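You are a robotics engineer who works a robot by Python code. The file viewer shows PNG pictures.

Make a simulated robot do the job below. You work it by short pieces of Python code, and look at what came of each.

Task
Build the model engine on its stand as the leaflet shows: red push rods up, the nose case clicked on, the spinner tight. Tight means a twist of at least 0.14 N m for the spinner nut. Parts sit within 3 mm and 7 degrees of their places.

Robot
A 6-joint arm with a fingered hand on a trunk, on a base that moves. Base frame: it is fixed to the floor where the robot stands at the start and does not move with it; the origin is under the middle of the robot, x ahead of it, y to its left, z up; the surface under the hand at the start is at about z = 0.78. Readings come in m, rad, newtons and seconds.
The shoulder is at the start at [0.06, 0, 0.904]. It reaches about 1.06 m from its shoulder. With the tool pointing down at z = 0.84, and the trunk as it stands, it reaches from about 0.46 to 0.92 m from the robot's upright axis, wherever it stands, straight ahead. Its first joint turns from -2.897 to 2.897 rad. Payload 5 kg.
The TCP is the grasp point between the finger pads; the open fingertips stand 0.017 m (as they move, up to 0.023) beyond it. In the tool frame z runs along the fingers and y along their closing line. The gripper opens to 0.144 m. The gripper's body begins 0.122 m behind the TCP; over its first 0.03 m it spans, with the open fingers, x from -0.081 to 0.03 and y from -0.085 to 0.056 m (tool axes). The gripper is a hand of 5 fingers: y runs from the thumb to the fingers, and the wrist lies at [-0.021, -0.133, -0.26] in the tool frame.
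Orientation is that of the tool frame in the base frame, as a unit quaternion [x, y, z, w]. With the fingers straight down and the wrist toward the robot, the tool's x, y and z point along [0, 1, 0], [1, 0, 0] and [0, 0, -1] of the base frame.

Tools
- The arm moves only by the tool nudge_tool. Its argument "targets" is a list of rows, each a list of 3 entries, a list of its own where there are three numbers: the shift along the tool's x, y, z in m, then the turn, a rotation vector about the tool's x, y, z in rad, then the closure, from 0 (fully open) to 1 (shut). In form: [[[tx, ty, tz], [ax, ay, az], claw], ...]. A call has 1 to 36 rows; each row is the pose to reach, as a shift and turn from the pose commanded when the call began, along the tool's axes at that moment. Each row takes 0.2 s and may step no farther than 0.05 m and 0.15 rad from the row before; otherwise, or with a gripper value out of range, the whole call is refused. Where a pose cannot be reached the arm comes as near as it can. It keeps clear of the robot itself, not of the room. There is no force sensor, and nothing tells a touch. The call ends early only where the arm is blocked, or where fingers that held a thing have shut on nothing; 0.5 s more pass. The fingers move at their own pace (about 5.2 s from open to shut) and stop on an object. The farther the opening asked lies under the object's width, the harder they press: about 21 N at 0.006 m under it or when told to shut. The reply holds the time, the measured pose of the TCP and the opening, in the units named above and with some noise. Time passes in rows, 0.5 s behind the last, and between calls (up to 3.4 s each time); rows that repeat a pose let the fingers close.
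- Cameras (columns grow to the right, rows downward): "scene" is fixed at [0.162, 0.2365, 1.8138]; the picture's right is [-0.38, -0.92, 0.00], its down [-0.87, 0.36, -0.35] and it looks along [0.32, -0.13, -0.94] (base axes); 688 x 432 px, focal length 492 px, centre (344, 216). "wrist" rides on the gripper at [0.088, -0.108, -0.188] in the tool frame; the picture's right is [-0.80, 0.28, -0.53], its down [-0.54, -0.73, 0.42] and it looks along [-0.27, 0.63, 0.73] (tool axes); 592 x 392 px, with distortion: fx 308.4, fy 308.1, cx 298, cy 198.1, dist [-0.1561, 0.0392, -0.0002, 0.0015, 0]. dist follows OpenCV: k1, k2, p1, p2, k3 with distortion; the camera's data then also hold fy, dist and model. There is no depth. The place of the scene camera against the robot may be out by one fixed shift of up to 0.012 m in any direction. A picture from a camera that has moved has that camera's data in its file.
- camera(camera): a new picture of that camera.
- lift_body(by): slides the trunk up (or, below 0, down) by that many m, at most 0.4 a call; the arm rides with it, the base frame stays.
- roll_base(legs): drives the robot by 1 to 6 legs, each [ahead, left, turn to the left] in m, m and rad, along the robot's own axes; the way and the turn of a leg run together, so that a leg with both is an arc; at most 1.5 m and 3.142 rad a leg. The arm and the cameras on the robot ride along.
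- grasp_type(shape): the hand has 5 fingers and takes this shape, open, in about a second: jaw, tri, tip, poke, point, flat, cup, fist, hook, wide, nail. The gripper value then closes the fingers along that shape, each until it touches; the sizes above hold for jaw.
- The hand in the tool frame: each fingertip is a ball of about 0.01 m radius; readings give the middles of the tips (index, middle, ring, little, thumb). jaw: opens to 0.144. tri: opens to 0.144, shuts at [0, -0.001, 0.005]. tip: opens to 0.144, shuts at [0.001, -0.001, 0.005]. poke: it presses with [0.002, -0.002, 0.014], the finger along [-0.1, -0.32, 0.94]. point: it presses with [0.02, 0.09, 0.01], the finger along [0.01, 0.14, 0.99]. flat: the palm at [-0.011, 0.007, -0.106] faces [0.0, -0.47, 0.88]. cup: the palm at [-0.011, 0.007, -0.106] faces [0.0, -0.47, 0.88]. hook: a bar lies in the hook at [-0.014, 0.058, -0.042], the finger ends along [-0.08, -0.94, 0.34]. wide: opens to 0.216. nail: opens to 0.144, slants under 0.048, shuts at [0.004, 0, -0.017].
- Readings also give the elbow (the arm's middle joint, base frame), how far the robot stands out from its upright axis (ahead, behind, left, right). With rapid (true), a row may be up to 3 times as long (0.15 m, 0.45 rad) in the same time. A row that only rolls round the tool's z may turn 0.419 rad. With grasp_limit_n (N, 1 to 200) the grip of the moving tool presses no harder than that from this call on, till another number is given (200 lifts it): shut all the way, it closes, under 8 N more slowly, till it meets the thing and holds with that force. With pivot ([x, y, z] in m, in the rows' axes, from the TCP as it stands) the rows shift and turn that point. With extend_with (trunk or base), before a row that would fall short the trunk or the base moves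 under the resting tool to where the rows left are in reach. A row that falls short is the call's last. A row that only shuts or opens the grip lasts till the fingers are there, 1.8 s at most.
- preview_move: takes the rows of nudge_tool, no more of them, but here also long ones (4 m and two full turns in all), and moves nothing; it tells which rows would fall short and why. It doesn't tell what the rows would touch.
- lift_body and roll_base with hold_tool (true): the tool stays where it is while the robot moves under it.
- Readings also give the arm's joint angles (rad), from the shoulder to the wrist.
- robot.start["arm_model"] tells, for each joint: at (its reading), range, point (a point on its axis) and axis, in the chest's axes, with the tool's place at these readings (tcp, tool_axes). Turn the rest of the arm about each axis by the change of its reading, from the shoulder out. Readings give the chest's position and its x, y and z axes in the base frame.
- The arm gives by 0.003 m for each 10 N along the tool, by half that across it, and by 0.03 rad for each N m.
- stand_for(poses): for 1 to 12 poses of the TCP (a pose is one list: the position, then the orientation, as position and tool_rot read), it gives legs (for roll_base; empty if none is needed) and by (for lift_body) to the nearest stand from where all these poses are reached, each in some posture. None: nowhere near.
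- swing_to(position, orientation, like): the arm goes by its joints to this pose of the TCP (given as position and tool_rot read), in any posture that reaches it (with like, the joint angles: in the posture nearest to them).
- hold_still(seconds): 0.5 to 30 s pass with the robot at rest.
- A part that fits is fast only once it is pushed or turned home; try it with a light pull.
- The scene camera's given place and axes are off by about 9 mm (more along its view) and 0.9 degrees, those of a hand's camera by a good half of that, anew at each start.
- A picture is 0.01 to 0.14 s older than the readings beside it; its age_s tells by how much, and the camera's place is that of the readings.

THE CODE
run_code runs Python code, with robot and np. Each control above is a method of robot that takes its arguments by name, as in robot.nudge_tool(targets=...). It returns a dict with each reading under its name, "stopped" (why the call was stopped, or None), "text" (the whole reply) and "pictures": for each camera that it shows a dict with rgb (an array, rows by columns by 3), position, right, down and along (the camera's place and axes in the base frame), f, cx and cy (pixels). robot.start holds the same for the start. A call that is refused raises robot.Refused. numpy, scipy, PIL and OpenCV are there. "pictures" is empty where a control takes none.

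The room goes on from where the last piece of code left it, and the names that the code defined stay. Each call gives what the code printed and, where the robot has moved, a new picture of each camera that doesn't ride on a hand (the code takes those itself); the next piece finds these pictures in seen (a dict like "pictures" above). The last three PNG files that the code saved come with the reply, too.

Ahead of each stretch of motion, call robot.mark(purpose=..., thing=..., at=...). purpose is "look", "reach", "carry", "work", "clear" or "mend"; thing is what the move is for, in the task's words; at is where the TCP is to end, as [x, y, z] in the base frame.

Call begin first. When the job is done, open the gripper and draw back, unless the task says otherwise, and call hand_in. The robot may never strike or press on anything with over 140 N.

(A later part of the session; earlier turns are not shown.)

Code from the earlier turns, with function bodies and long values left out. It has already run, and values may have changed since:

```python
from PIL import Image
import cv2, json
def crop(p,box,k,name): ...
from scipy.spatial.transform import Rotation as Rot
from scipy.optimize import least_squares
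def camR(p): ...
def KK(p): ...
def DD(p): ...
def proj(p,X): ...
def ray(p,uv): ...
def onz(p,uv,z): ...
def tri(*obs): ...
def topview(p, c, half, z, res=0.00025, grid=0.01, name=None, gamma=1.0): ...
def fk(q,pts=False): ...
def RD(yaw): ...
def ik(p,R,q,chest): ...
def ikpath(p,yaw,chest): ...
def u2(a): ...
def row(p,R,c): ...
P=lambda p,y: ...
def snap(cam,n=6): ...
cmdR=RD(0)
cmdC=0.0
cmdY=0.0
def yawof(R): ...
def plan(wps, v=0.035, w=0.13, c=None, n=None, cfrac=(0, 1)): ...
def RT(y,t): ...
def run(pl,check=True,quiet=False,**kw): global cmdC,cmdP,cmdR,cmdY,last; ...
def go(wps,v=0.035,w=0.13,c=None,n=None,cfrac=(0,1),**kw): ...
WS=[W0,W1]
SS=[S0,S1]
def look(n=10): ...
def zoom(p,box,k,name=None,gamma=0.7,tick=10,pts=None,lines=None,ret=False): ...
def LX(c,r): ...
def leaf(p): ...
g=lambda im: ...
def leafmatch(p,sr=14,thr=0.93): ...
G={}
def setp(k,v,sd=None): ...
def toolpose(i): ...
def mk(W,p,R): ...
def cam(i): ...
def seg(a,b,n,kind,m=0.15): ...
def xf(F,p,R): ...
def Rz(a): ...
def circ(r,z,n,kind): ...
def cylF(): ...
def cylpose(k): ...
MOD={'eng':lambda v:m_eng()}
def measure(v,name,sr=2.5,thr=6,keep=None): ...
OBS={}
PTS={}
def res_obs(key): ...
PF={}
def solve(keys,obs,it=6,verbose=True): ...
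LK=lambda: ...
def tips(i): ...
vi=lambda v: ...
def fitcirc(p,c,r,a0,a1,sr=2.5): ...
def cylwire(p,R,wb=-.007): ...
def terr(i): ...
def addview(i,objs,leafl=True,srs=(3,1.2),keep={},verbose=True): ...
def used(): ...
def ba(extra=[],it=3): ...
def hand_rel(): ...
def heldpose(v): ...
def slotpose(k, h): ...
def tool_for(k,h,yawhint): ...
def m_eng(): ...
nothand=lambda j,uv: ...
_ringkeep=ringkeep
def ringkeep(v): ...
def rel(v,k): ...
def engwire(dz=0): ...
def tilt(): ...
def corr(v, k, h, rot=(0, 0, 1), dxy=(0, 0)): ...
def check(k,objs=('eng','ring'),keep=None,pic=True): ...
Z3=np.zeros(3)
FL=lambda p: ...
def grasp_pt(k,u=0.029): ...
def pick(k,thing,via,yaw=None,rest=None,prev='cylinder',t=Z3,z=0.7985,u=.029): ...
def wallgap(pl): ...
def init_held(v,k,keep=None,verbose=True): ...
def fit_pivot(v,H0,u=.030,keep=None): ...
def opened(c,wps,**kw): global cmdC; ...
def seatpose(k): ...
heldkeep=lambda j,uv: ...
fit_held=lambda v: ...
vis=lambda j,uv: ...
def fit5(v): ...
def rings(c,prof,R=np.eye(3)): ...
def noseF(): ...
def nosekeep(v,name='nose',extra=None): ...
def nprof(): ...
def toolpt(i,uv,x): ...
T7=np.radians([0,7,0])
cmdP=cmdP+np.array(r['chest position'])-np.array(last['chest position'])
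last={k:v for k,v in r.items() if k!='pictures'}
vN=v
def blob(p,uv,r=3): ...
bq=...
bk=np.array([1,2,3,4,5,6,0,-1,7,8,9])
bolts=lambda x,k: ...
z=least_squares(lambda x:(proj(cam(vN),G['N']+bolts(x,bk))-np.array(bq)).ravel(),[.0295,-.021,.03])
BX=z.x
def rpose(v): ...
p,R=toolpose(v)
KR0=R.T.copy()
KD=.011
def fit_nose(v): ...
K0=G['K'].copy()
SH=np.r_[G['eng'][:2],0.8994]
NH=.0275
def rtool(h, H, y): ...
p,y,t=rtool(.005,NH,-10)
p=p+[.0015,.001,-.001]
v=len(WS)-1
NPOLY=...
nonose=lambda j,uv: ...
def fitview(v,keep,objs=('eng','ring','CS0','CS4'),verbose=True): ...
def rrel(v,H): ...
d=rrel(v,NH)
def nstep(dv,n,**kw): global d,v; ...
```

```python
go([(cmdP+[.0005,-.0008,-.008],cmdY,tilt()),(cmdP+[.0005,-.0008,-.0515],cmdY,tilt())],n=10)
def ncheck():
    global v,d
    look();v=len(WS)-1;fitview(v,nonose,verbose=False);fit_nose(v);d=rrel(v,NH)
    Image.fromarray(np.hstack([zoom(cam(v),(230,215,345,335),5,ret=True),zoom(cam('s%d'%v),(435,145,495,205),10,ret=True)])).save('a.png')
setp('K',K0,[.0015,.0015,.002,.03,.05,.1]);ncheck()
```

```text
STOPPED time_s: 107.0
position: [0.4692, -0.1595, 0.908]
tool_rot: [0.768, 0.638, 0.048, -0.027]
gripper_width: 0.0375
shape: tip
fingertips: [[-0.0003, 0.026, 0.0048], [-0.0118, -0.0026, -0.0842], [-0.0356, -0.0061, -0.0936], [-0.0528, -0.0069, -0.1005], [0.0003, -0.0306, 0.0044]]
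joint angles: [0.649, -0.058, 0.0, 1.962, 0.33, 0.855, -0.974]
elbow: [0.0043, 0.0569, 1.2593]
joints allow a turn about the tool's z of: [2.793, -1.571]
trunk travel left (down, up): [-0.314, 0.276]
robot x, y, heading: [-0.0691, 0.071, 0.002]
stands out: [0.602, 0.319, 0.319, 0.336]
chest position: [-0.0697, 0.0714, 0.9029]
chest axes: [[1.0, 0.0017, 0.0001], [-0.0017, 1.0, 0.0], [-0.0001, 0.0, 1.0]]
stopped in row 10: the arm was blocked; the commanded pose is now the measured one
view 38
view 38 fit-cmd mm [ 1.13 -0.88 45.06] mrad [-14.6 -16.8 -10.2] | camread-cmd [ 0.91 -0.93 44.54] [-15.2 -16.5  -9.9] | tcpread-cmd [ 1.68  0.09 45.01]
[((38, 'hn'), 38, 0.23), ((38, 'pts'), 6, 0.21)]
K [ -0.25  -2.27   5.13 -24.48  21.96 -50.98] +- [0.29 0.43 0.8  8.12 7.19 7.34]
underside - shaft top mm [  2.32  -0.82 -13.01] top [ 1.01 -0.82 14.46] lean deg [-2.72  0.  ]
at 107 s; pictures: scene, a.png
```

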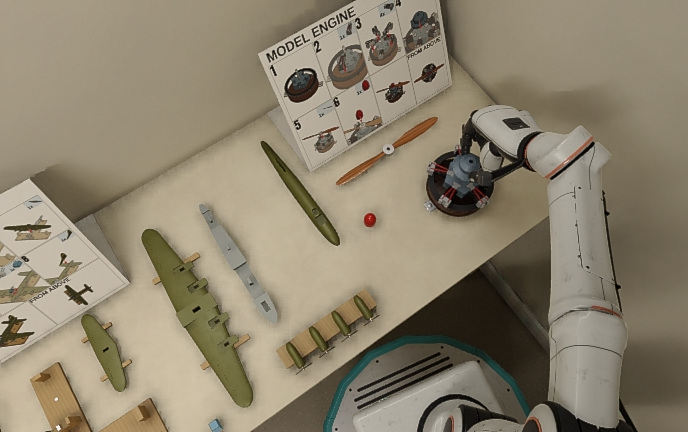

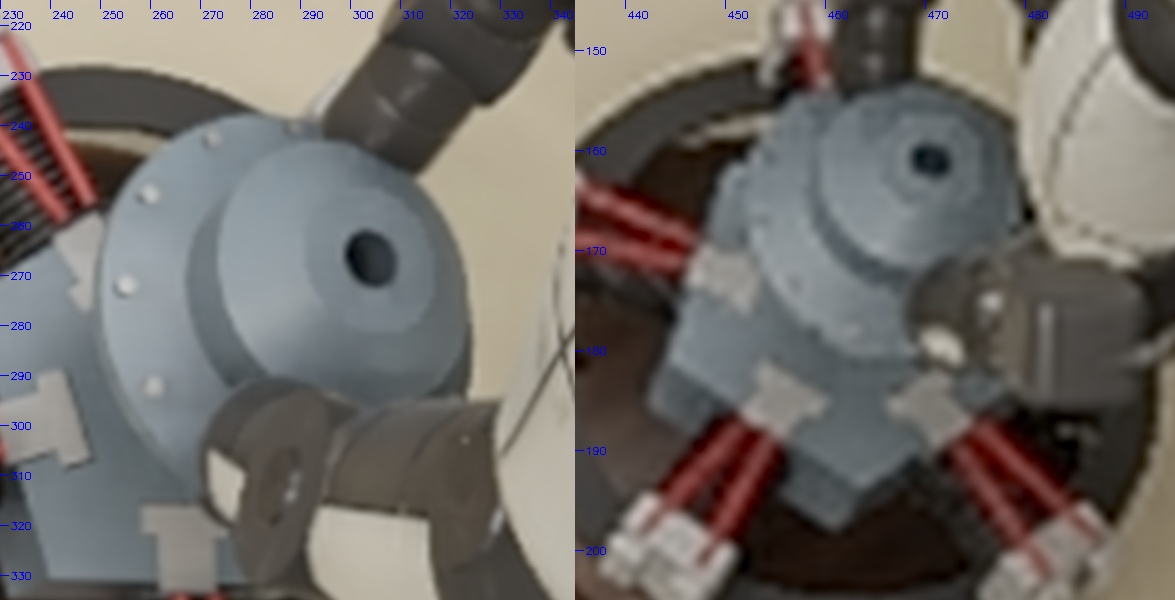

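```python
def resync(v):
    global cmdP,cmdR,cmdY
    cmdP,cmdR=toolpose(v);y=yawof(cmdR);cmdY=y+360*np.round((cmdY-y)/360)
resync(v)
Krel=np.array([0.05,-0.89,4.01,-3,8,-19.35])*1e-3
def rwant(h,H,y,Kv):
    old=G['K'].copy();G['K']=Kv.copy();o=rtool(h,H,y);G['K']=old;return o
p,y,t=rwant(-.0115,NH,-10,Krel);print(p,t,cmdP,tilt())
robot.mark(purpose='mend',thing='nose case',at=FL(p))
go([(p,y,t)],n=2);setp('K',K0,[.0015,.0015,.0007,.03,.05,.1]);ncheck()
```

```text
[ 0.4658 -0.1596  0.9084] [-0.0006  0.1136  0.    ] [ 0.4687 -0.1605  0.908 ] [-0.0225  0.1078 -0.0012]
t 107.7 pos [0.4667, -0.1586, 0.9095] err mm [0.9 1.  1.1] rot err mrad [-5.6 -0.2 -2.7] w 0.0369 tips [0.001, 0.0253, 0.0048] [0.0, -0.0299, 0.0046]
view 39
view 39 fit-cmd mm [-0.05 -0.27  0.27] mrad [-2.3 -4.  -1.5] | camread-cmd [-0.03  0.27  0.71] [-2.2 -3.1 -1.1] | tcpread-cmd [0.86 1.01 1.12]
[((39, 'hn'), 40, 0.16), ((39, 'pts'), 6, 0.08)]
K [  0.03  -1.89   4.01   0.77  22.74 -30.37] +- [0.18 0.25 0.51 7.47 6.05 6.44]
underside - shaft top mm [ -0.96   0.08 -11.24] top [-1.07 -0.26 16.26] lean deg [-0.22 -0.72]
at 108 s; pictures: scene, a.png
```

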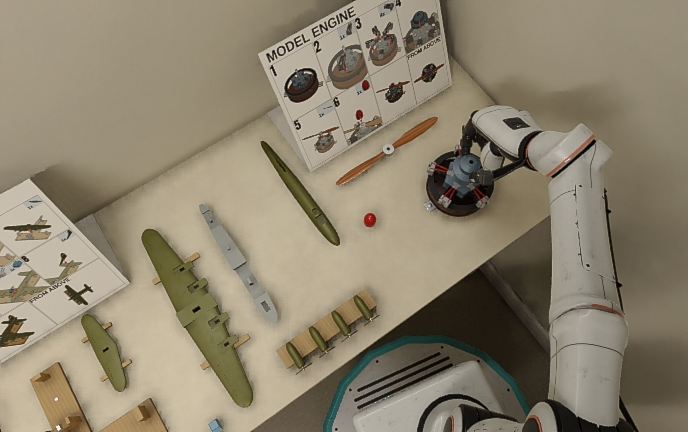

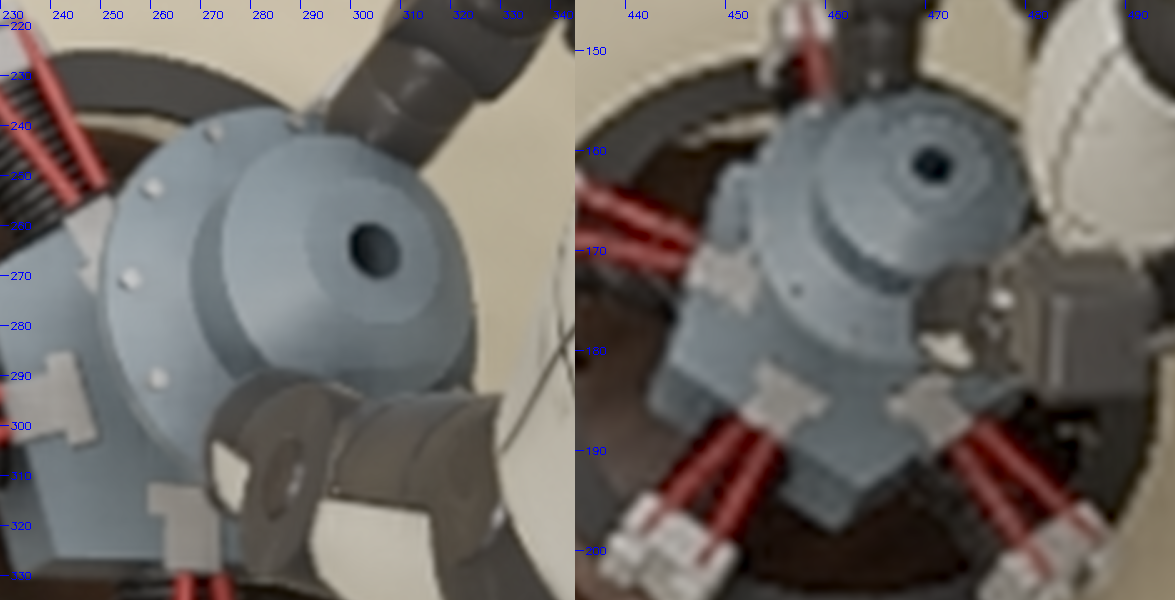

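```python
t=tilt()
run([(cmdP+[.0006,0,dz],cmdY,t,cmdC) for dz in (-.0007,-.003,-.0055)]);ncheck()
```

```text
t 108.6 pos [0.467, -0.159, 0.9023] err mm [ 0.6  0.6 -0.6] rot err mrad [-2.8 -0.5 -1.4] w 0.037 tips [0.001, 0.0253, 0.0048] [0.0, -0.0299, 0.0046]
view 40
view 40 fit-cmd mm [-0.4  -0.37 -0.41] mrad [-1.  -3.8 -1.3] | camread-cmd [-0.01 -1.17 -0.07] [-2.6 -3.  -1.8] | tcpread-cmd [ 0.56  0.61 -0.58]
[((40, 'hn'), 38, 0.16), ((40, 'pts'), 6, 0.09)]
K [ -0.01  -1.83   4.07   3.29  22.46 -29.33] +- [0.18 0.25 0.51 7.84 6.13 6.59]
underside - shaft top mm [ -0.7   -0.03 -17.49] top [-0.72 -0.42 10.01] lean deg [-0.06 -0.8 ]
at 109 s; pictures: scene, a.png
```

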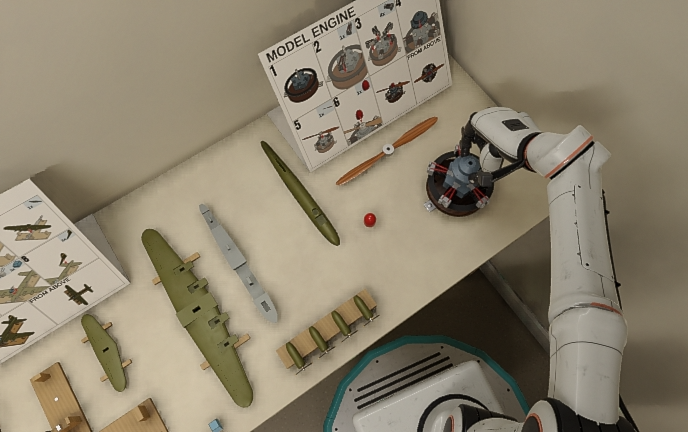

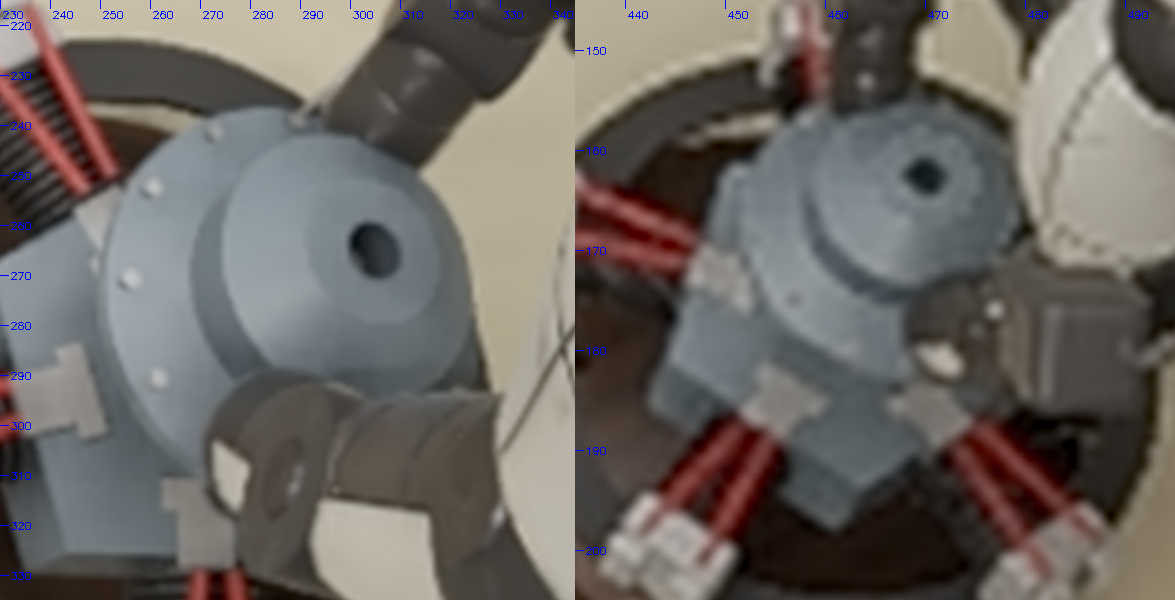

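```python
robot.mark(purpose='carry',thing='nose case',at=FL(np.r_[cmdP[:2],0.865]))
for i in range(4):
    z0=d[2];dz=max(-.009,-.0505-z0)
    p,R=rpose(v);e=(p-R[:,2]*.012-SH)[:2]
    go([(cmdP+np.r_[-.5*e,dz],cmdY,tilt())],n=3);ncheck()
    if last['stopped'] or d[2]-z0>dz+.0016: print('lag');break
```

```text
t 109.5 pos [0.468, -0.159, 0.8939] err mm [1.2 0.5 0. ] rot err mrad [-2.8 -0.5 -1.4] w 0.036 tips [0.001, 0.0253, 0.0048] [0.0, -0.0299, 0.0046]
view 41
view 41 fit-cmd mm [-0.44 -0.96 -0.41] mrad [-2.4 -3.4 -1.3] | camread-cmd [-0.09 -0.94 -1.36] [-2.8 -2.9 -1.7] | tcpread-cmd [1.2  0.48 0.02]
[((41, 'hn'), 38, 0.15), ((41, 'pts'), 6, 0.13)]
K [  0.26  -2.06   3.94  -0.69  24.47 -25.9 ] +- [0.19 0.26 0.52 7.33 6.71 6.17]
underside - shaft top mm [ -0.51  -0.21 -26.32] top [-0.64 -0.6   1.18] lean deg [-0.26 -0.81]
t 110.4 pos [0.4681, -0.1588, 0.8832] err mm [ 1.   0.5 -1.7] rot err mrad [-2.8 -0.5 -1.4] w 0.0361 tips [0.0013, 0.0268, 0.0044] [-0.0013, -0.0304, 0.0038]
view 42
view 42 fit-cmd mm [-0.79 -0.01 -1.16] mrad [-1.2 -2.9 -1.6] | camread-cmd [-0.29 -0.52 -0.23] [-2.3 -2.7 -2.6] | tcpread-cmd [ 1.01  0.47 -1.68]
[((42, 'hn'), 32, 0.21), ((42, 'pts'), 6, 0.05)]
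K [ -0.08  -1.98   4.46 -15.04  41.35 -45.31] +- [0.2  0.27 0.56 7.68 7.27 6.24]
underside - shaft top mm [ -0.24   0.92 -36.62] top [-0.87  0.12 -9.14] lean deg [-1.31 -1.68]
t 111.3 pos [0.4668, -0.1589, 0.8755] err mm [-0.6  0.6 -0.4] rot err mrad [-1.2  0.8 -1.3] w 0.0361 tips [0.0013, 0.0268, 0.0044] [-0.0013, -0.0304, 0.0038]
view 43
view 43 fit-cmd mm [-0.2  -0.05 -0.09] mrad [-2.8 -3.  -1. ] | camread-cmd [-0.2   0.58 -0.22] [-2.5 -1.6 -1.4] | tcpread-cmd [-0.59  0.6  -0.38]
[((43, 'hn'), 31, 0.17), ((43, 'pts'), 6, 0.13)]
K [ -0.03  -1.74   4.66  -8.73  39.69 -52.51] +- [0.2  0.29 0.58 7.75 7.45 6.26]
underside - shaft top mm [  0.8    0.63 -44.74] top [  0.33  -0.11 -17.26] lean deg [-0.99 -1.55]
t 112.2 pos [0.4677, -0.1583, 0.8695] err mm [ 0.6  1.3 -0.6] rot err mrad [-4.4 -1.7 -2.8] w 0.0362 tips [0.0013, 0.0268, 0.0044] [-0.0013, -0.0304, 0.0038]
view 44
view 44 fit-cmd mm [-0.05  0.1  -0.23] mrad [-1.8 -4.  -1.6] | camread-cmd [0.71 0.13 1.17] [-3.  -4.6 -2. ] | tcpread-cmd [ 0.58  1.31 -0.62]
[((44, 'hn'), 31, 0.19), ((44, 'pts'), 6, 0.11)]
K [ -0.19  -1.71   4.93  -4.63  30.81 -45.32] +- [0.2  0.3  0.55 9.93 7.81 7.88]
underside - shaft top mm [  0.62   0.43 -50.94] top [  0.29  -0.12 -23.44] lean deg [-0.69 -1.14]
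at 112 s; pictures: scene, a.png
```

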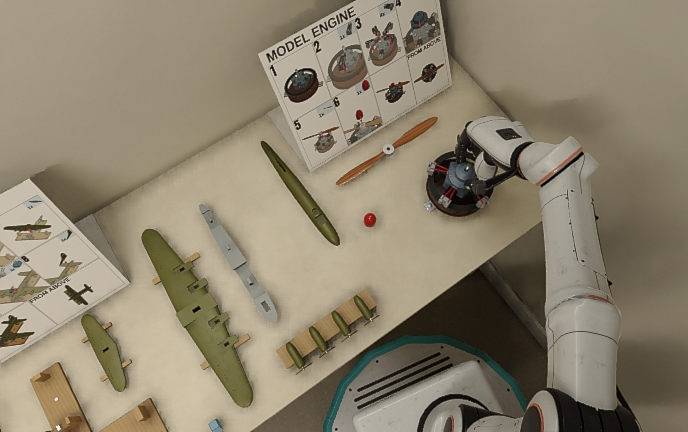

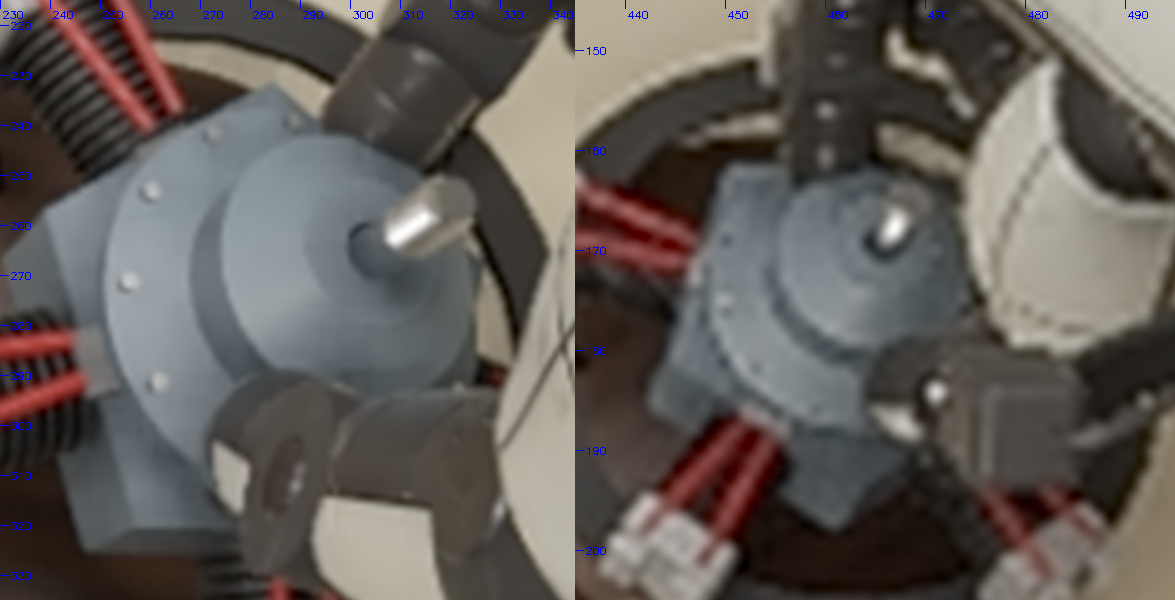

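```python
robot.mark(purpose='work',thing='nose case',at=FL(cmdP+[0,0,-.005]))
setp('K',G['K'],[.0015,.0015,.0015,.03,.05,.1])
go([(cmdP+[-.0002,0,-.007],cmdY,tilt())],n=4);ncheck()
```

```text
t 113.1 pos [0.468, -0.1588, 0.864] err mm [1.1 0.8 0.9] rot err mrad [-4.5 -4.4 -4.5] w 0.0362 tips [0.0013, 0.0268, 0.0044] [-0.0013, -0.0304, 0.0038]
view 45
view 45 fit-cmd mm [-0.16 -0.25  3.13] mrad [-3.3 -5.8 -1.7] | camread-cmd [0.31 0.53 3.87] [-3.2 -5.5 -1.7] | tcpread-cmd [1.08 0.81 0.88]
[((45, 'hn'), 35, 0.1), ((45, 'pts'), 6, 0.06)]
K [ -0.65  -1.28   6.2   15.7   17.92 -35.37] +- [0.28 0.35 0.79 8.35 7.78 6.64]
underside - shaft top mm [  0.34  -0.49 -55.89] top [  0.59  -0.74 -28.39] lean deg [ 0.52 -0.52]
at 113 s; pictures: scene, a.png
```

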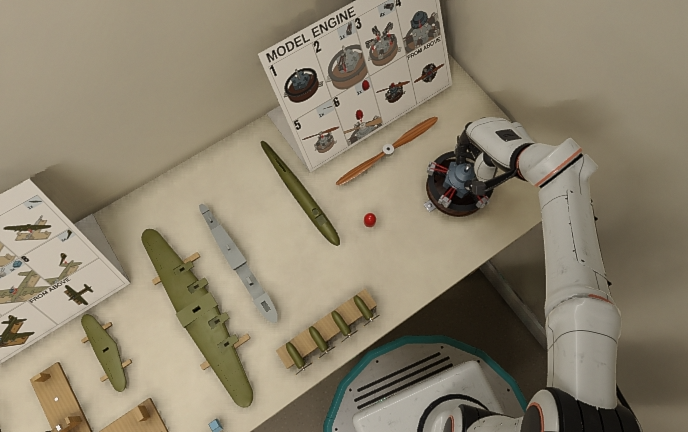

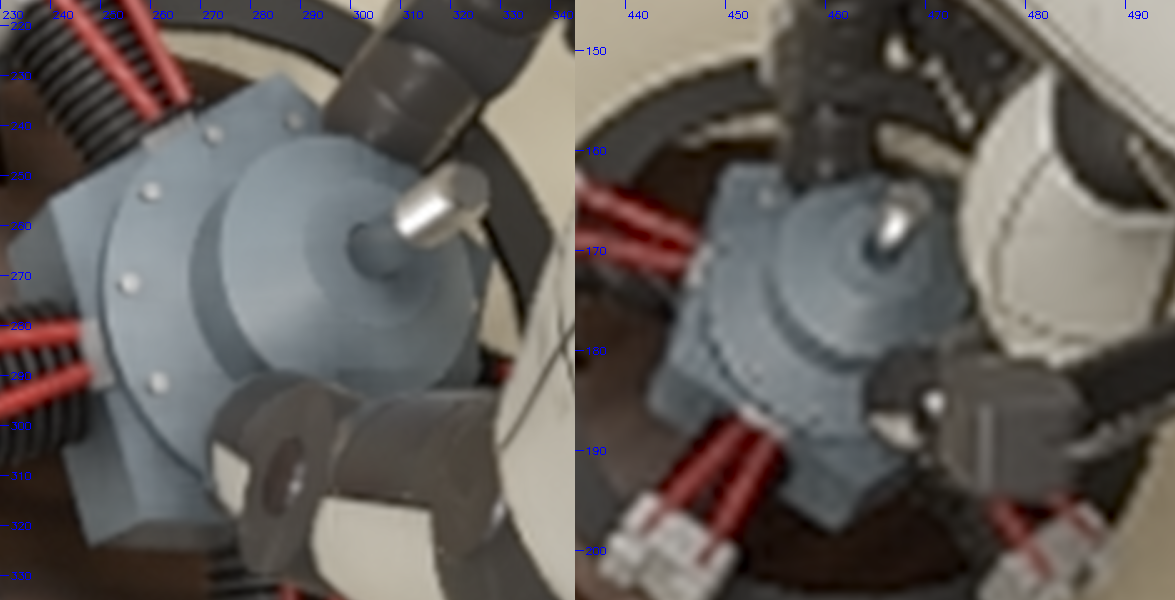

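```python
def zaxis(v):
    # height of the part's top if it is centred on the shaft
    p,R=rpose(v);c=cam(v)['position'];q=p-R[:,2]*.01;dd=q-c;s=((SH-c)[:2]@dd[:2])/(dd[:2]@dd[:2]);X=c+s*dd
    print('top over crankcase if centred: %.2f mm, miss %.2f'%((X[2]+.01-G['eng'][2])*1e3,np.linalg.norm((X-SH)[:2])*1e3))
zaxis(v)
go([(cmdP+[0,0,-.004],cmdY,tilt())],n=3);ncheck();zaxis(v)
if not last['stopped']:
    go([(cmdP+[0,0,.0095],cmdY,tilt())],n=4);ncheck();zaxis(v)
```

```text
top over crankcase if centred: 27.72 mm, miss 0.14
t 113.9 pos [0.4683, -0.1589, 0.8639] err mm [1.4 0.7 4.8] rot err mrad [-3.3 -6.2 -0.2] w 0.036 tips [0.0, 0.026, 0.0047] [-0.0001, -0.0311, 0.0038]
view 46
view 46 fit-cmd mm [ 0.16 -0.34  6.81] mrad [-4.9 -8.1  0.9] | camread-cmd [0.57 0.3  7.21] [-5.4 -7.   1.5] | tcpread-cmd [1.38 0.71 4.78]
[((46, 'hn'), 33, 0.11), ((46, 'pts'), 6, 0.08)]
K [ -0.83  -1.29   6.73  16.24  22.11 -31.3 ] +- [0.28 0.36 0.8  8.33 7.83 6.56]
underside - shaft top mm [  0.68  -0.67 -56.76] top [  0.88  -0.99 -29.26] lean deg [ 0.41 -0.67]
top over crankcase if centred: 27.44 mm, miss 0.09
t 114.9 pos [0.4676, -0.1586, 0.8644] err mm [ 0.7  1.  -4.2] rot err mrad [-4.4 -1.9  0. ] w 0.0361 tips [0.0, 0.026, 0.0047] [-0.0004, -0.0304, 0.004]
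view 47
view 47 fit-cmd mm [-0.41 -0.14 -2.43] mrad [-2.1 -5.1  0.9] | camread-cmd [ 0.28 -0.94 -3.06] [-3.7 -4.7 -0.1] | tcpread-cmd [ 0.68  1.01 -4.22]
[((47, 'hn'), 36, 0.14), ((47, 'pts'), 6, 0.04)]
K [ -0.9   -0.77   6.74  16.1   18.2  -31.93] +- [0.27 0.35 0.77 7.81 7.83 6.62]
underside - shaft top mm [  0.54  -0.63 -56.51] top [  0.83  -0.92 -29.01] lean deg [ 0.61 -0.61]
top over crankcase if centred: 27.53 mm, miss 0.10
at 115 s; pictures: scene, a.png
```

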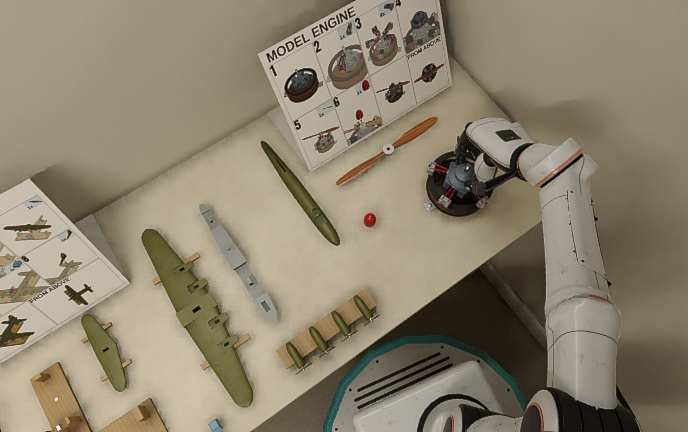

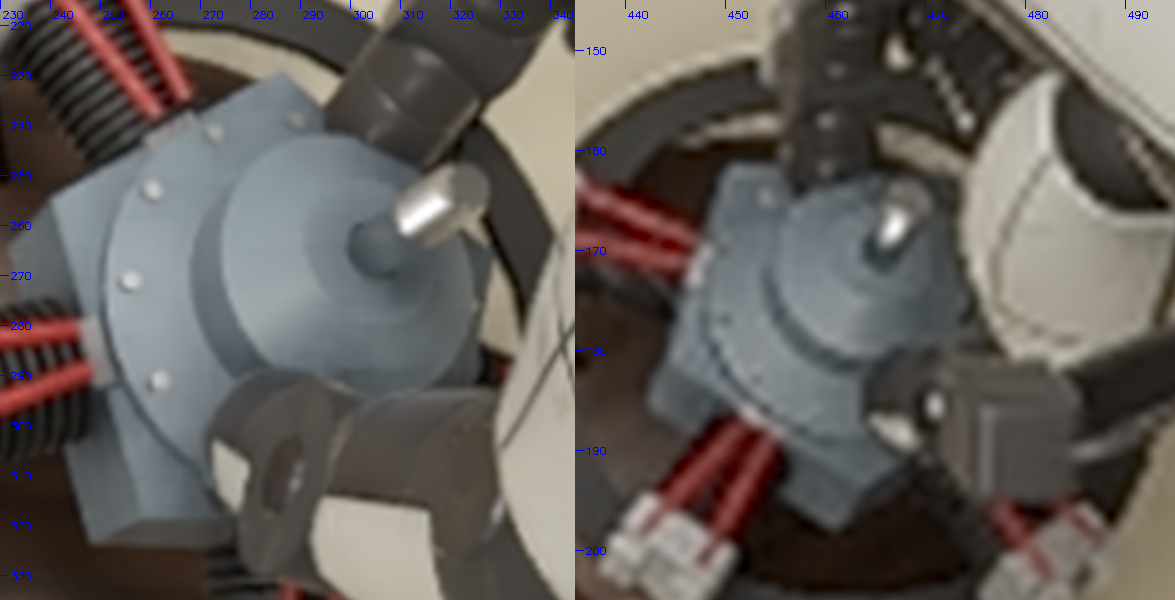

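```python
setp('Pp',[0.6108,-0.0528,0.7947],.002);setp('Pd',[.0042,.0135],.002)
def hubF(): return np.vstack([circ(G['Pd'][0],0,16,0),circ(G['Pd'][1],0,40,0)])
MOD['hub']=lambda v:xf(hubF(),G['Pp'],np.eye(3))
hv=[0,29,31,36,40,44,'s0']
for sr in (2,1,1):
    for i in hv: OBS[(i,'hub')]=measure(i,'hub',sr,thr=3)
    solve(['Pp','Pd'],[(i,'hub') for i in hv],3,sr==1)
topview(cam(40),G['Pp'],0.17,0.788,0.0003,0.02,'a.png')
Image.fromarray(np.hstack([zoom(cam(i),tuple(np.r_[proj(cam(i),G['Pp'])-25,proj(cam(i),G['Pp'])+25]),8,ret=True,lines=rings(G['Pp'],[(G['Pd'][0],0),(G['Pd'][1],0),(G['Pd'][1],-.014)])) for i in (28,29,44)])).save('b.png')
def orange_pts(i,z):
    im=topview(cam(i),G['Pp'],0.17,z,0.0005,None).astype(float);m=(im[...,0]>1.35*im[...,1])&(im[...,1]>1.25*im[...,2])&(im[...,0]>60)
    r,c=np.nonzero(m);X=np.c_[0.17-(r+.5)*.0005,0.17-(c+.5)*.0005];X=X[np.abs(X@u2(12))<.022]
    a=X[X@u2(102)>.11].mean(0);b=X[X@u2(102)<-.11].mean(0);return np.degrees(np.arctan2(*(a-b)[::-1])),(X@u2(102)).max(),(X@u2(102)).min()
print(orange_pts(0,.788),orange_pts('s0',.788),orange_pts(40,.788),np.degrees(G['eng'][3])+270)
```

```text
[((0, 'hub'), 56, 0.17), ((29, 'hub'), 56, 0.07), ((31, 'hub'), 56, 0.15), ((36, 'hub'), 53, 0.1), ((40, 'hub'), 54, 0.1), ((44, 'hub'), 55, 0.11), (('s0', 'hub'), 56, 0.09)]
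Pp [610.71 -53.01 794.97] +- [0.08 0.03 0.12]
Pd [ 4.12 13.04] +- [0.04 0.02]
[((0, 'hub'), 56, 0.17), ((29, 'hub'), 56, 0.07), ((31, 'hub'), 56, 0.15), ((36, 'hub'), 53, 0.1), ((40, 'hub'), 54, 0.1), ((44, 'hub'), 55, 0.11), (('s0', 'hub'), 56, 0.09)]
Pp [610.71 -53.01 794.97] +- [0.08 0.03 0.12]
Pd [ 4.12 13.04] +- [0.04 0.02]
(np.float64(102.9061628750064), np.float64(0.14762573717058394), np.float64(-0.14821876681635976)) (np.float64(102.86920905392527), np.float64(0.148010855125542), np.float64(-0.14909295857168467)) (np.float64(103.11104919525322), np.float64(0.14860388477131775), np.float64(-0.14870784061672665)) 101.81766520450532
at 115 s; pictures: a.png, b.png
```

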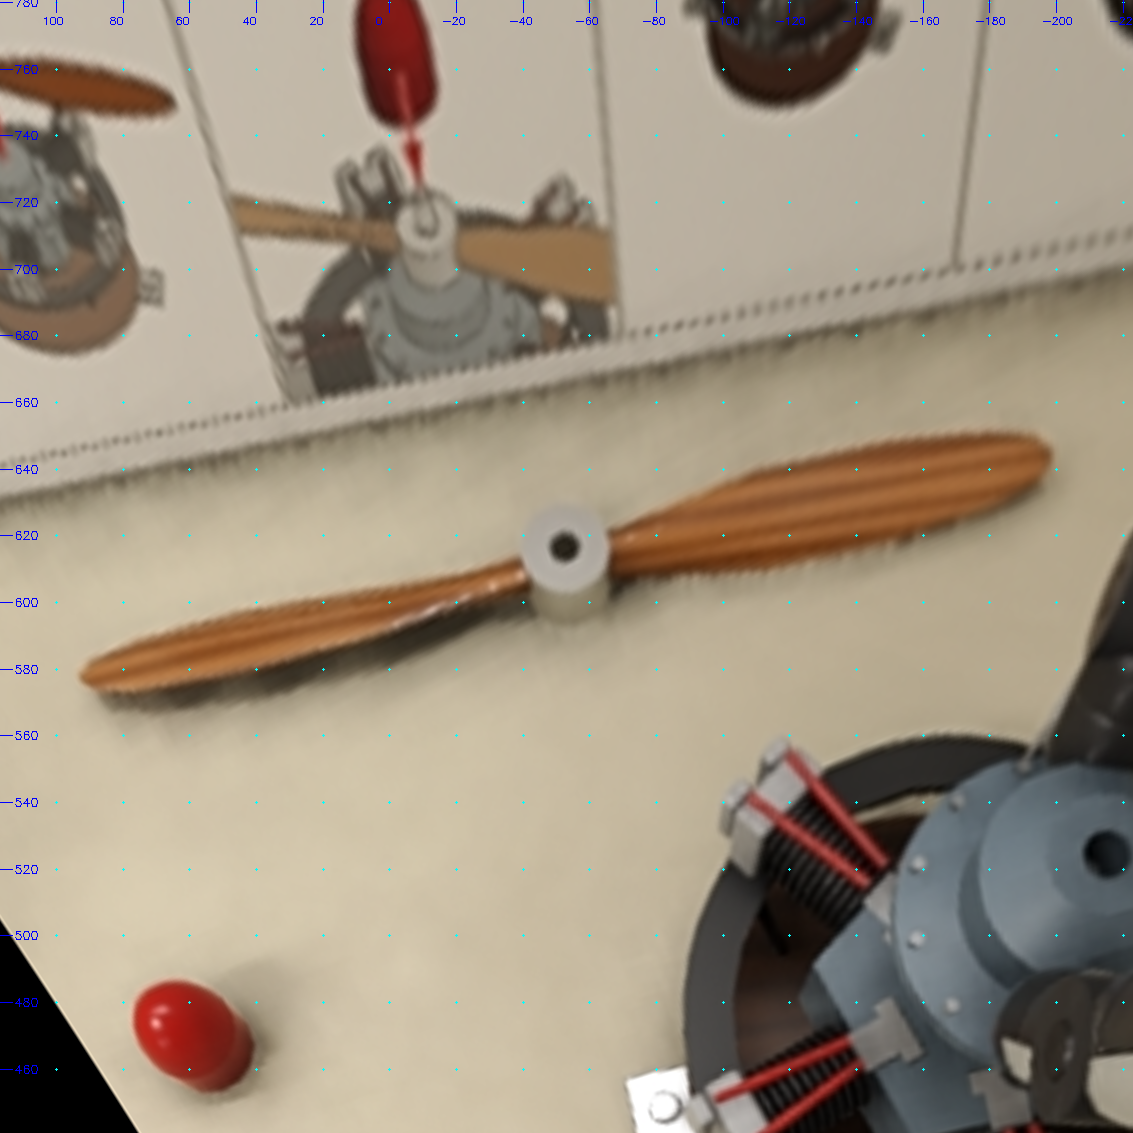

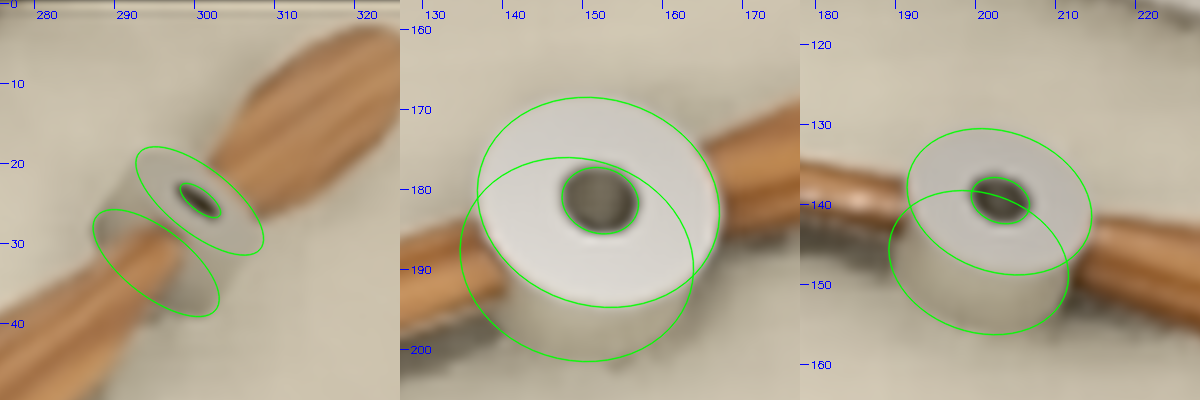

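```python
robot.mark(purpose='clear',thing='nose case',at=FL(cmdP+[0,0,-.002]))
p=cmdP+[0,0,-.002];t=tilt();run([(p,cmdY,t,.78),(p,cmdY,t,.655)])
p=np.r_[G['Pp'][:2],0.7965];p[:2]-=(RD(13)@[.0006,-.0008,0])[:2]
robot.mark(purpose='reach',thing='propeller',at=FL(p))
go([(cmdP+[0,0.003,.04],cmdY,t),([0.50,-0.11,0.925],-3,t*.6),([0.60,-0.056,0.865],11,Z3),(p+[0,0,.025],13),(p,13)],c=0.735,cfrac=(.35,.7),v=0.022)
W,S=look();v=len(WS)-1;addview(v,['hub']);terr(v)
zoom(cam(v),(200,180,380,340),6,'a.png',lines=rings(G['Pp'],[(G['Pd'][0],0),(G['Pd'][1],0)]),pts=tips(v));print(tips(v));zoom(SS[-1],(405,135,505,230),9,'b.png')
```

```text
t 116.6 pos [0.4668, -0.1597, 0.8659] err mm [-0.1 -0.1 -0.7] rot err mrad [-5.8 -3.1 -1.6] w 0.0509 tips [0.0001, 0.035, 0.0064] [0.0001, -0.0375, 0.0048]
t 119.9 pos [0.6141, -0.0531, 0.7979] err mm [2.5 0.3 1.4] rot err mrad [ 0.   0.  -1.5] w 0.0378 tips [-0.0003, 0.0293, 0.0066] [0.0, -0.03, 0.0037]
view 48
[((48, 'pts'), 14, 0.13), ((48, 'hub'), 50, 0.18)]
v48 [-0.19 -0.4   0.92 -0.99  0.03 -0.48] +- [0.18 0.33 0.29 1.01 1.1  1.12]
view 48 fit-cmd mm [0.8  0.61 1.76] mrad [-2.4 -0.7 -2.4] | camread-cmd [1.02 1.27 0.78] [-1.4 -0.8 -1.9] | tcpread-cmd [2.47 0.32 1.4 ]
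[[ 0.6411 -0.0466  0.7917]
 [ 0.5832 -0.0595  0.7946]]
at 120 s; pictures: scene, a.png, b.png
```

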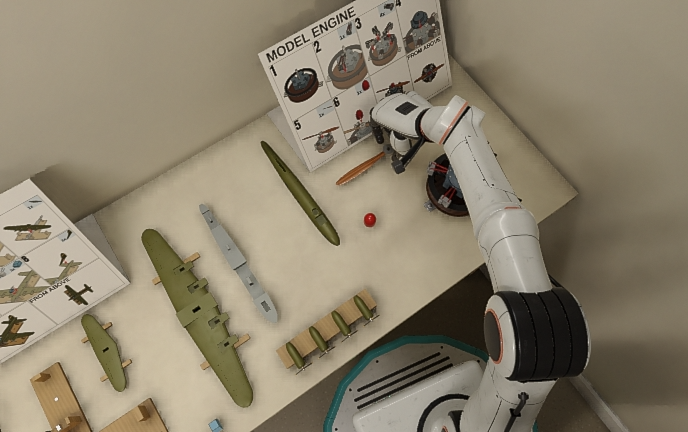

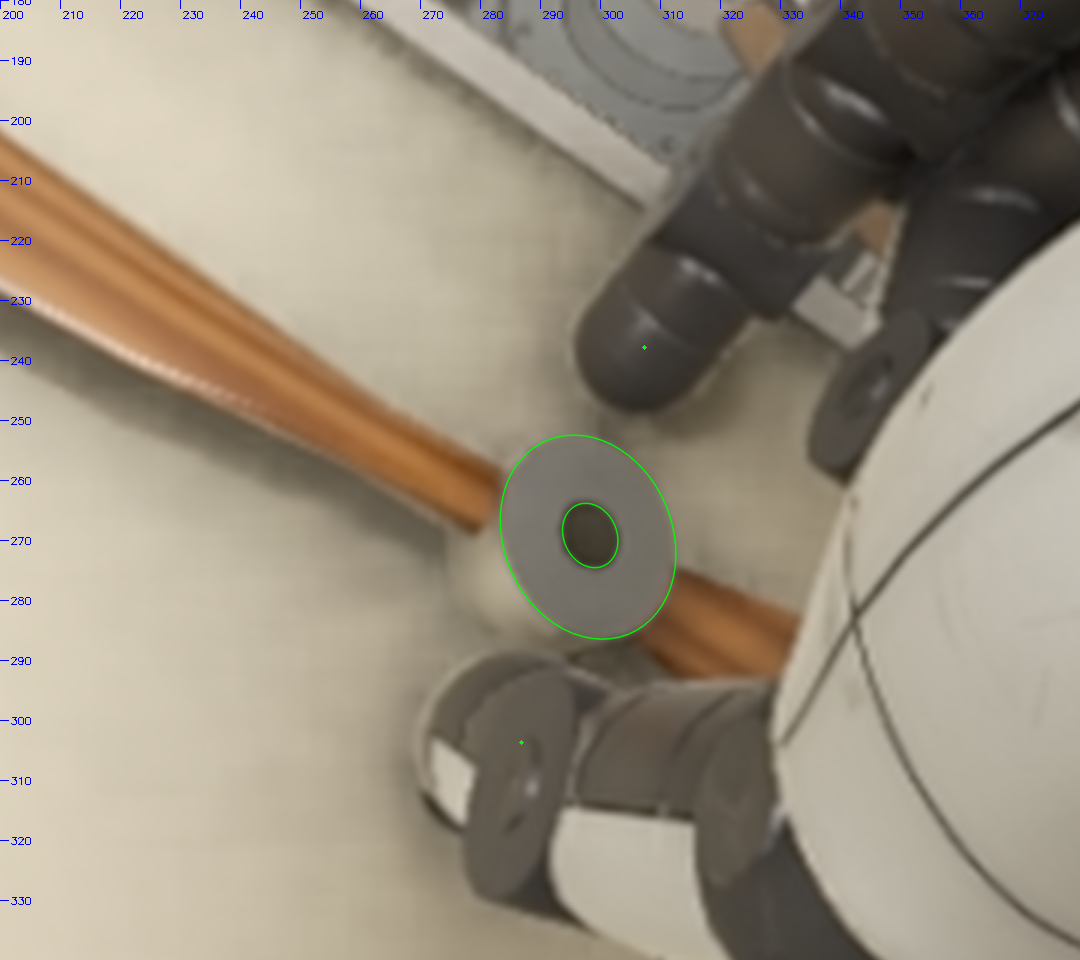

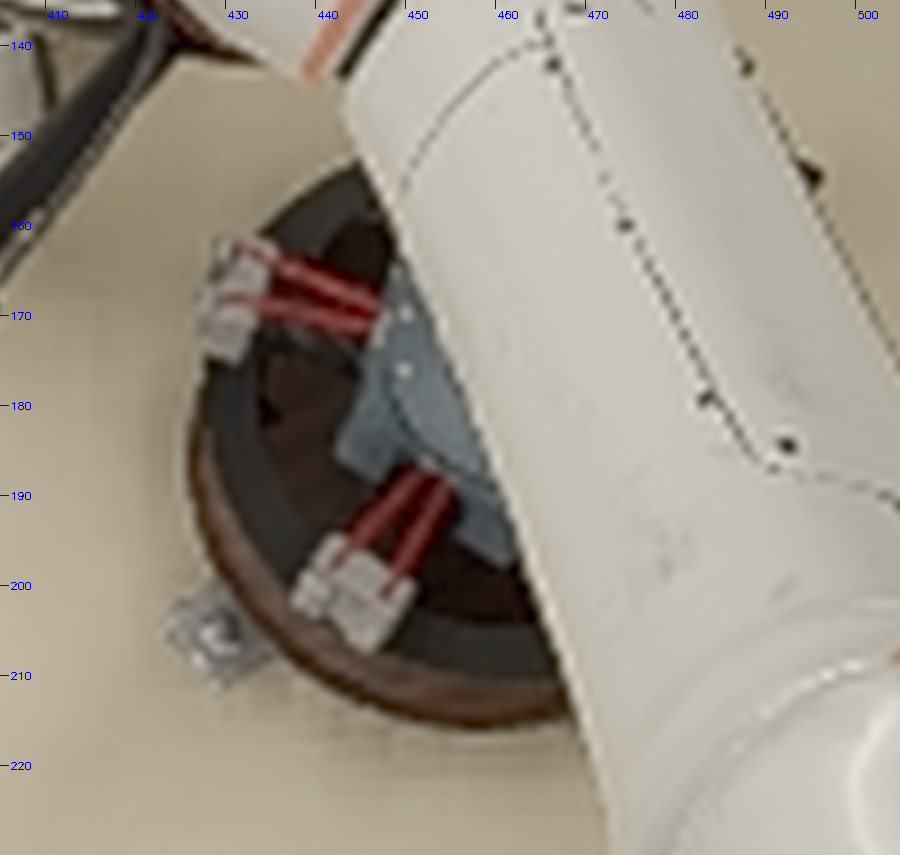

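```python
p=cmdP+[-.0008,0,-.0017]
run([(p,13,Z3,.76),(p,13,Z3,.90)])
W,S=look();v=len(WS)-1;addview(v,[]);terr(v)
MOD['hh']=lambda v:xf(hubF(),*rpose(v))
pp,R=toolpose(v);KR0=R.T@Rz(np.radians(103));KD=.003
setp('K',np.r_[R.T@(G['Pp']-[0,0,KD]-pp),0,0,0],[.002,.002,.0006,.01,.01,.1])
def fit_hub(v):
    for sr in (2.5,1.2,1):
        OBS[(v,'hh')]=measure(v,'hh',sr,thr=2.5,keep=lambda j,uv:uv[1]<276);solve(['K'],[(v,'hh')],3,sr==1)
    OBS.pop((v,'hh'))
fit_hub(v)
def hubwire(v):
    p,R=rpose(v);return rings(p,[(G['Pd'][0],0),(G['Pd'][1],0),(G['Pd'][1],-.014)],R)+[np.array([[s,0,-.007] for s in np.linspace(.013,.149,8)])@R.T+p]
zoom(cam(v),(50,130,370,340),3.5,'a.png',lines=hubwire(v))
```

```text
t 121.0 pos [0.6124, -0.0522, 0.7962] err mm [1.6 1.2 1.4] rot err mrad [-1.6  1.2 -3.1] w 0.0302 tips [0.0023, 0.019, 0.0036] [0.0009, -0.0221, 0.0025]
view 49
[((49, 'pts'), 14, 0.06)]
v49 [ 0.93 -0.3  -0.09 -0.65 -0.31 -0.07] +- [0.24 0.38 0.39 1.04 1.39 1.27]
view 49 fit-cmd mm [0.43 0.01 2.05] mrad [-1.7  2.1 -1.9] | camread-cmd [-0.56  0.44  2.06] [-1.   2.4 -1.9] | tcpread-cmd [1.57 1.22 1.4 ]
[((49, 'hh'), 37, 0.27)]
K [-0.04 -1.36  4.87  4.43  1.69 -0.6 ] +- [ 0.26  0.32  0.53  8.48  8.17 99.98]
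at 121 s; pictures: scene, a.png
```

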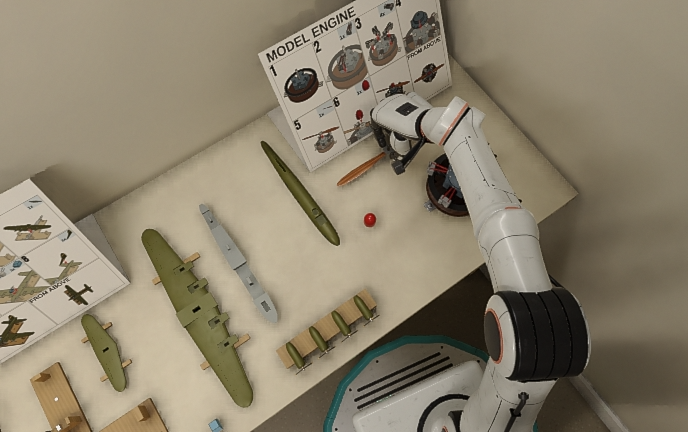

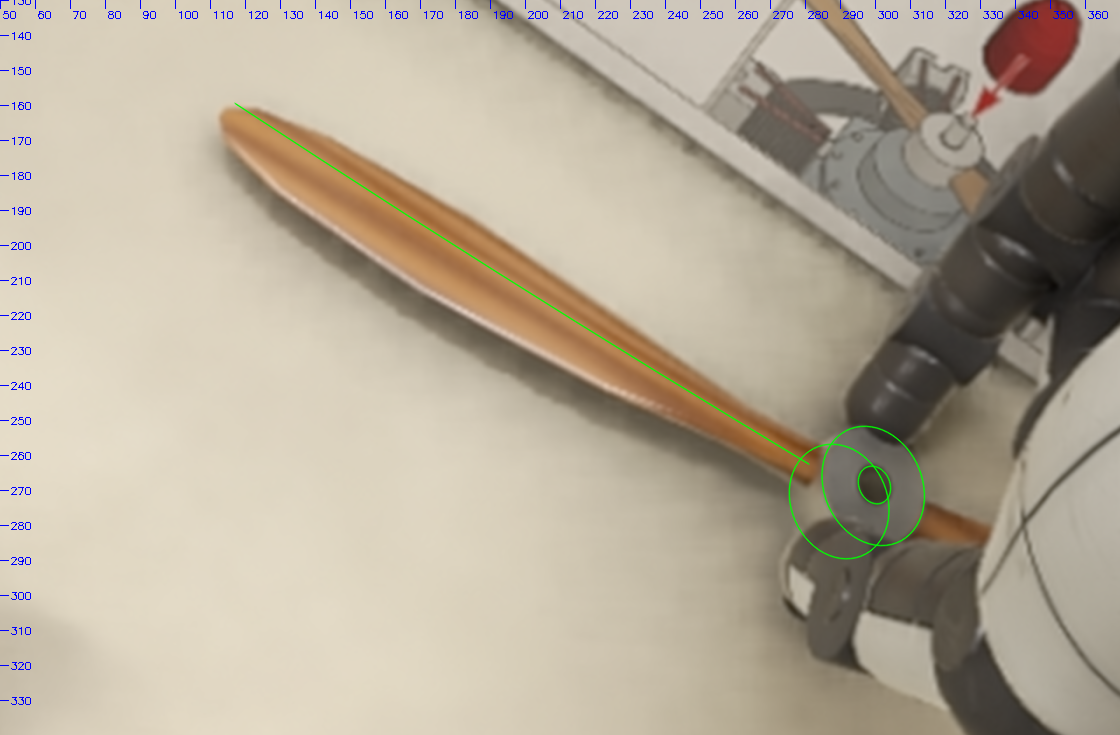

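```python
K0=G['K'].copy();setp('K',K0,[.001,.001,.0006,.04,.08,.1])
robot.mark(purpose='carry',thing='propeller',at=FL(np.r_[SH[:2],0.888]))
run([(cmdP+[0,0,dz],13,Z3,.92) for dz in (.0005,.003,.009,.016)])
W,S=look();v=len(WS)-1;addview(v,[]);terr(v);fit_hub(v)
zoom(cam(v),(50,130,370,340),3.5,'a.png',lines=hubwire(v));zoom(cam(v),(255,225,345,315),10,'b.png',lines=hubwire(v)[:2],gamma=.55)
```

```text
t 122.3 pos [0.6117, -0.0537, 0.8086] err mm [ 0.9 -0.3 -2.2] rot err mrad [-1.6  1.2 -3.1] w 0.0287 tips [0.0006, 0.0205, 0.0047] [0.0, -0.0222, 0.003]
view 50
[((50, 'pts'), 20, 0.06)]
v50 [-0.21  0.47  0.16  0.51 -0.74  1.23] +- [0.21 0.38 0.39 0.99 1.35 1.25]
view 50 fit-cmd mm [ 1.02  0.32 -0.99] mrad [-1.5 -1.3 -1.9] | camread-cmd [ 1.01 -0.41 -1.2 ] [-2.1 -0.5 -3.1] | tcpread-cmd [ 0.87 -0.28 -2.2 ]
[((50, 'hh'), 37, 0.25)]
K [-0.15 -1.61  4.92 21.42  9.62 -1.33] +- [ 0.26  0.32  0.52 16.54 13.84 99.97]
at 122 s; pictures: scene, a.png, b.png
```

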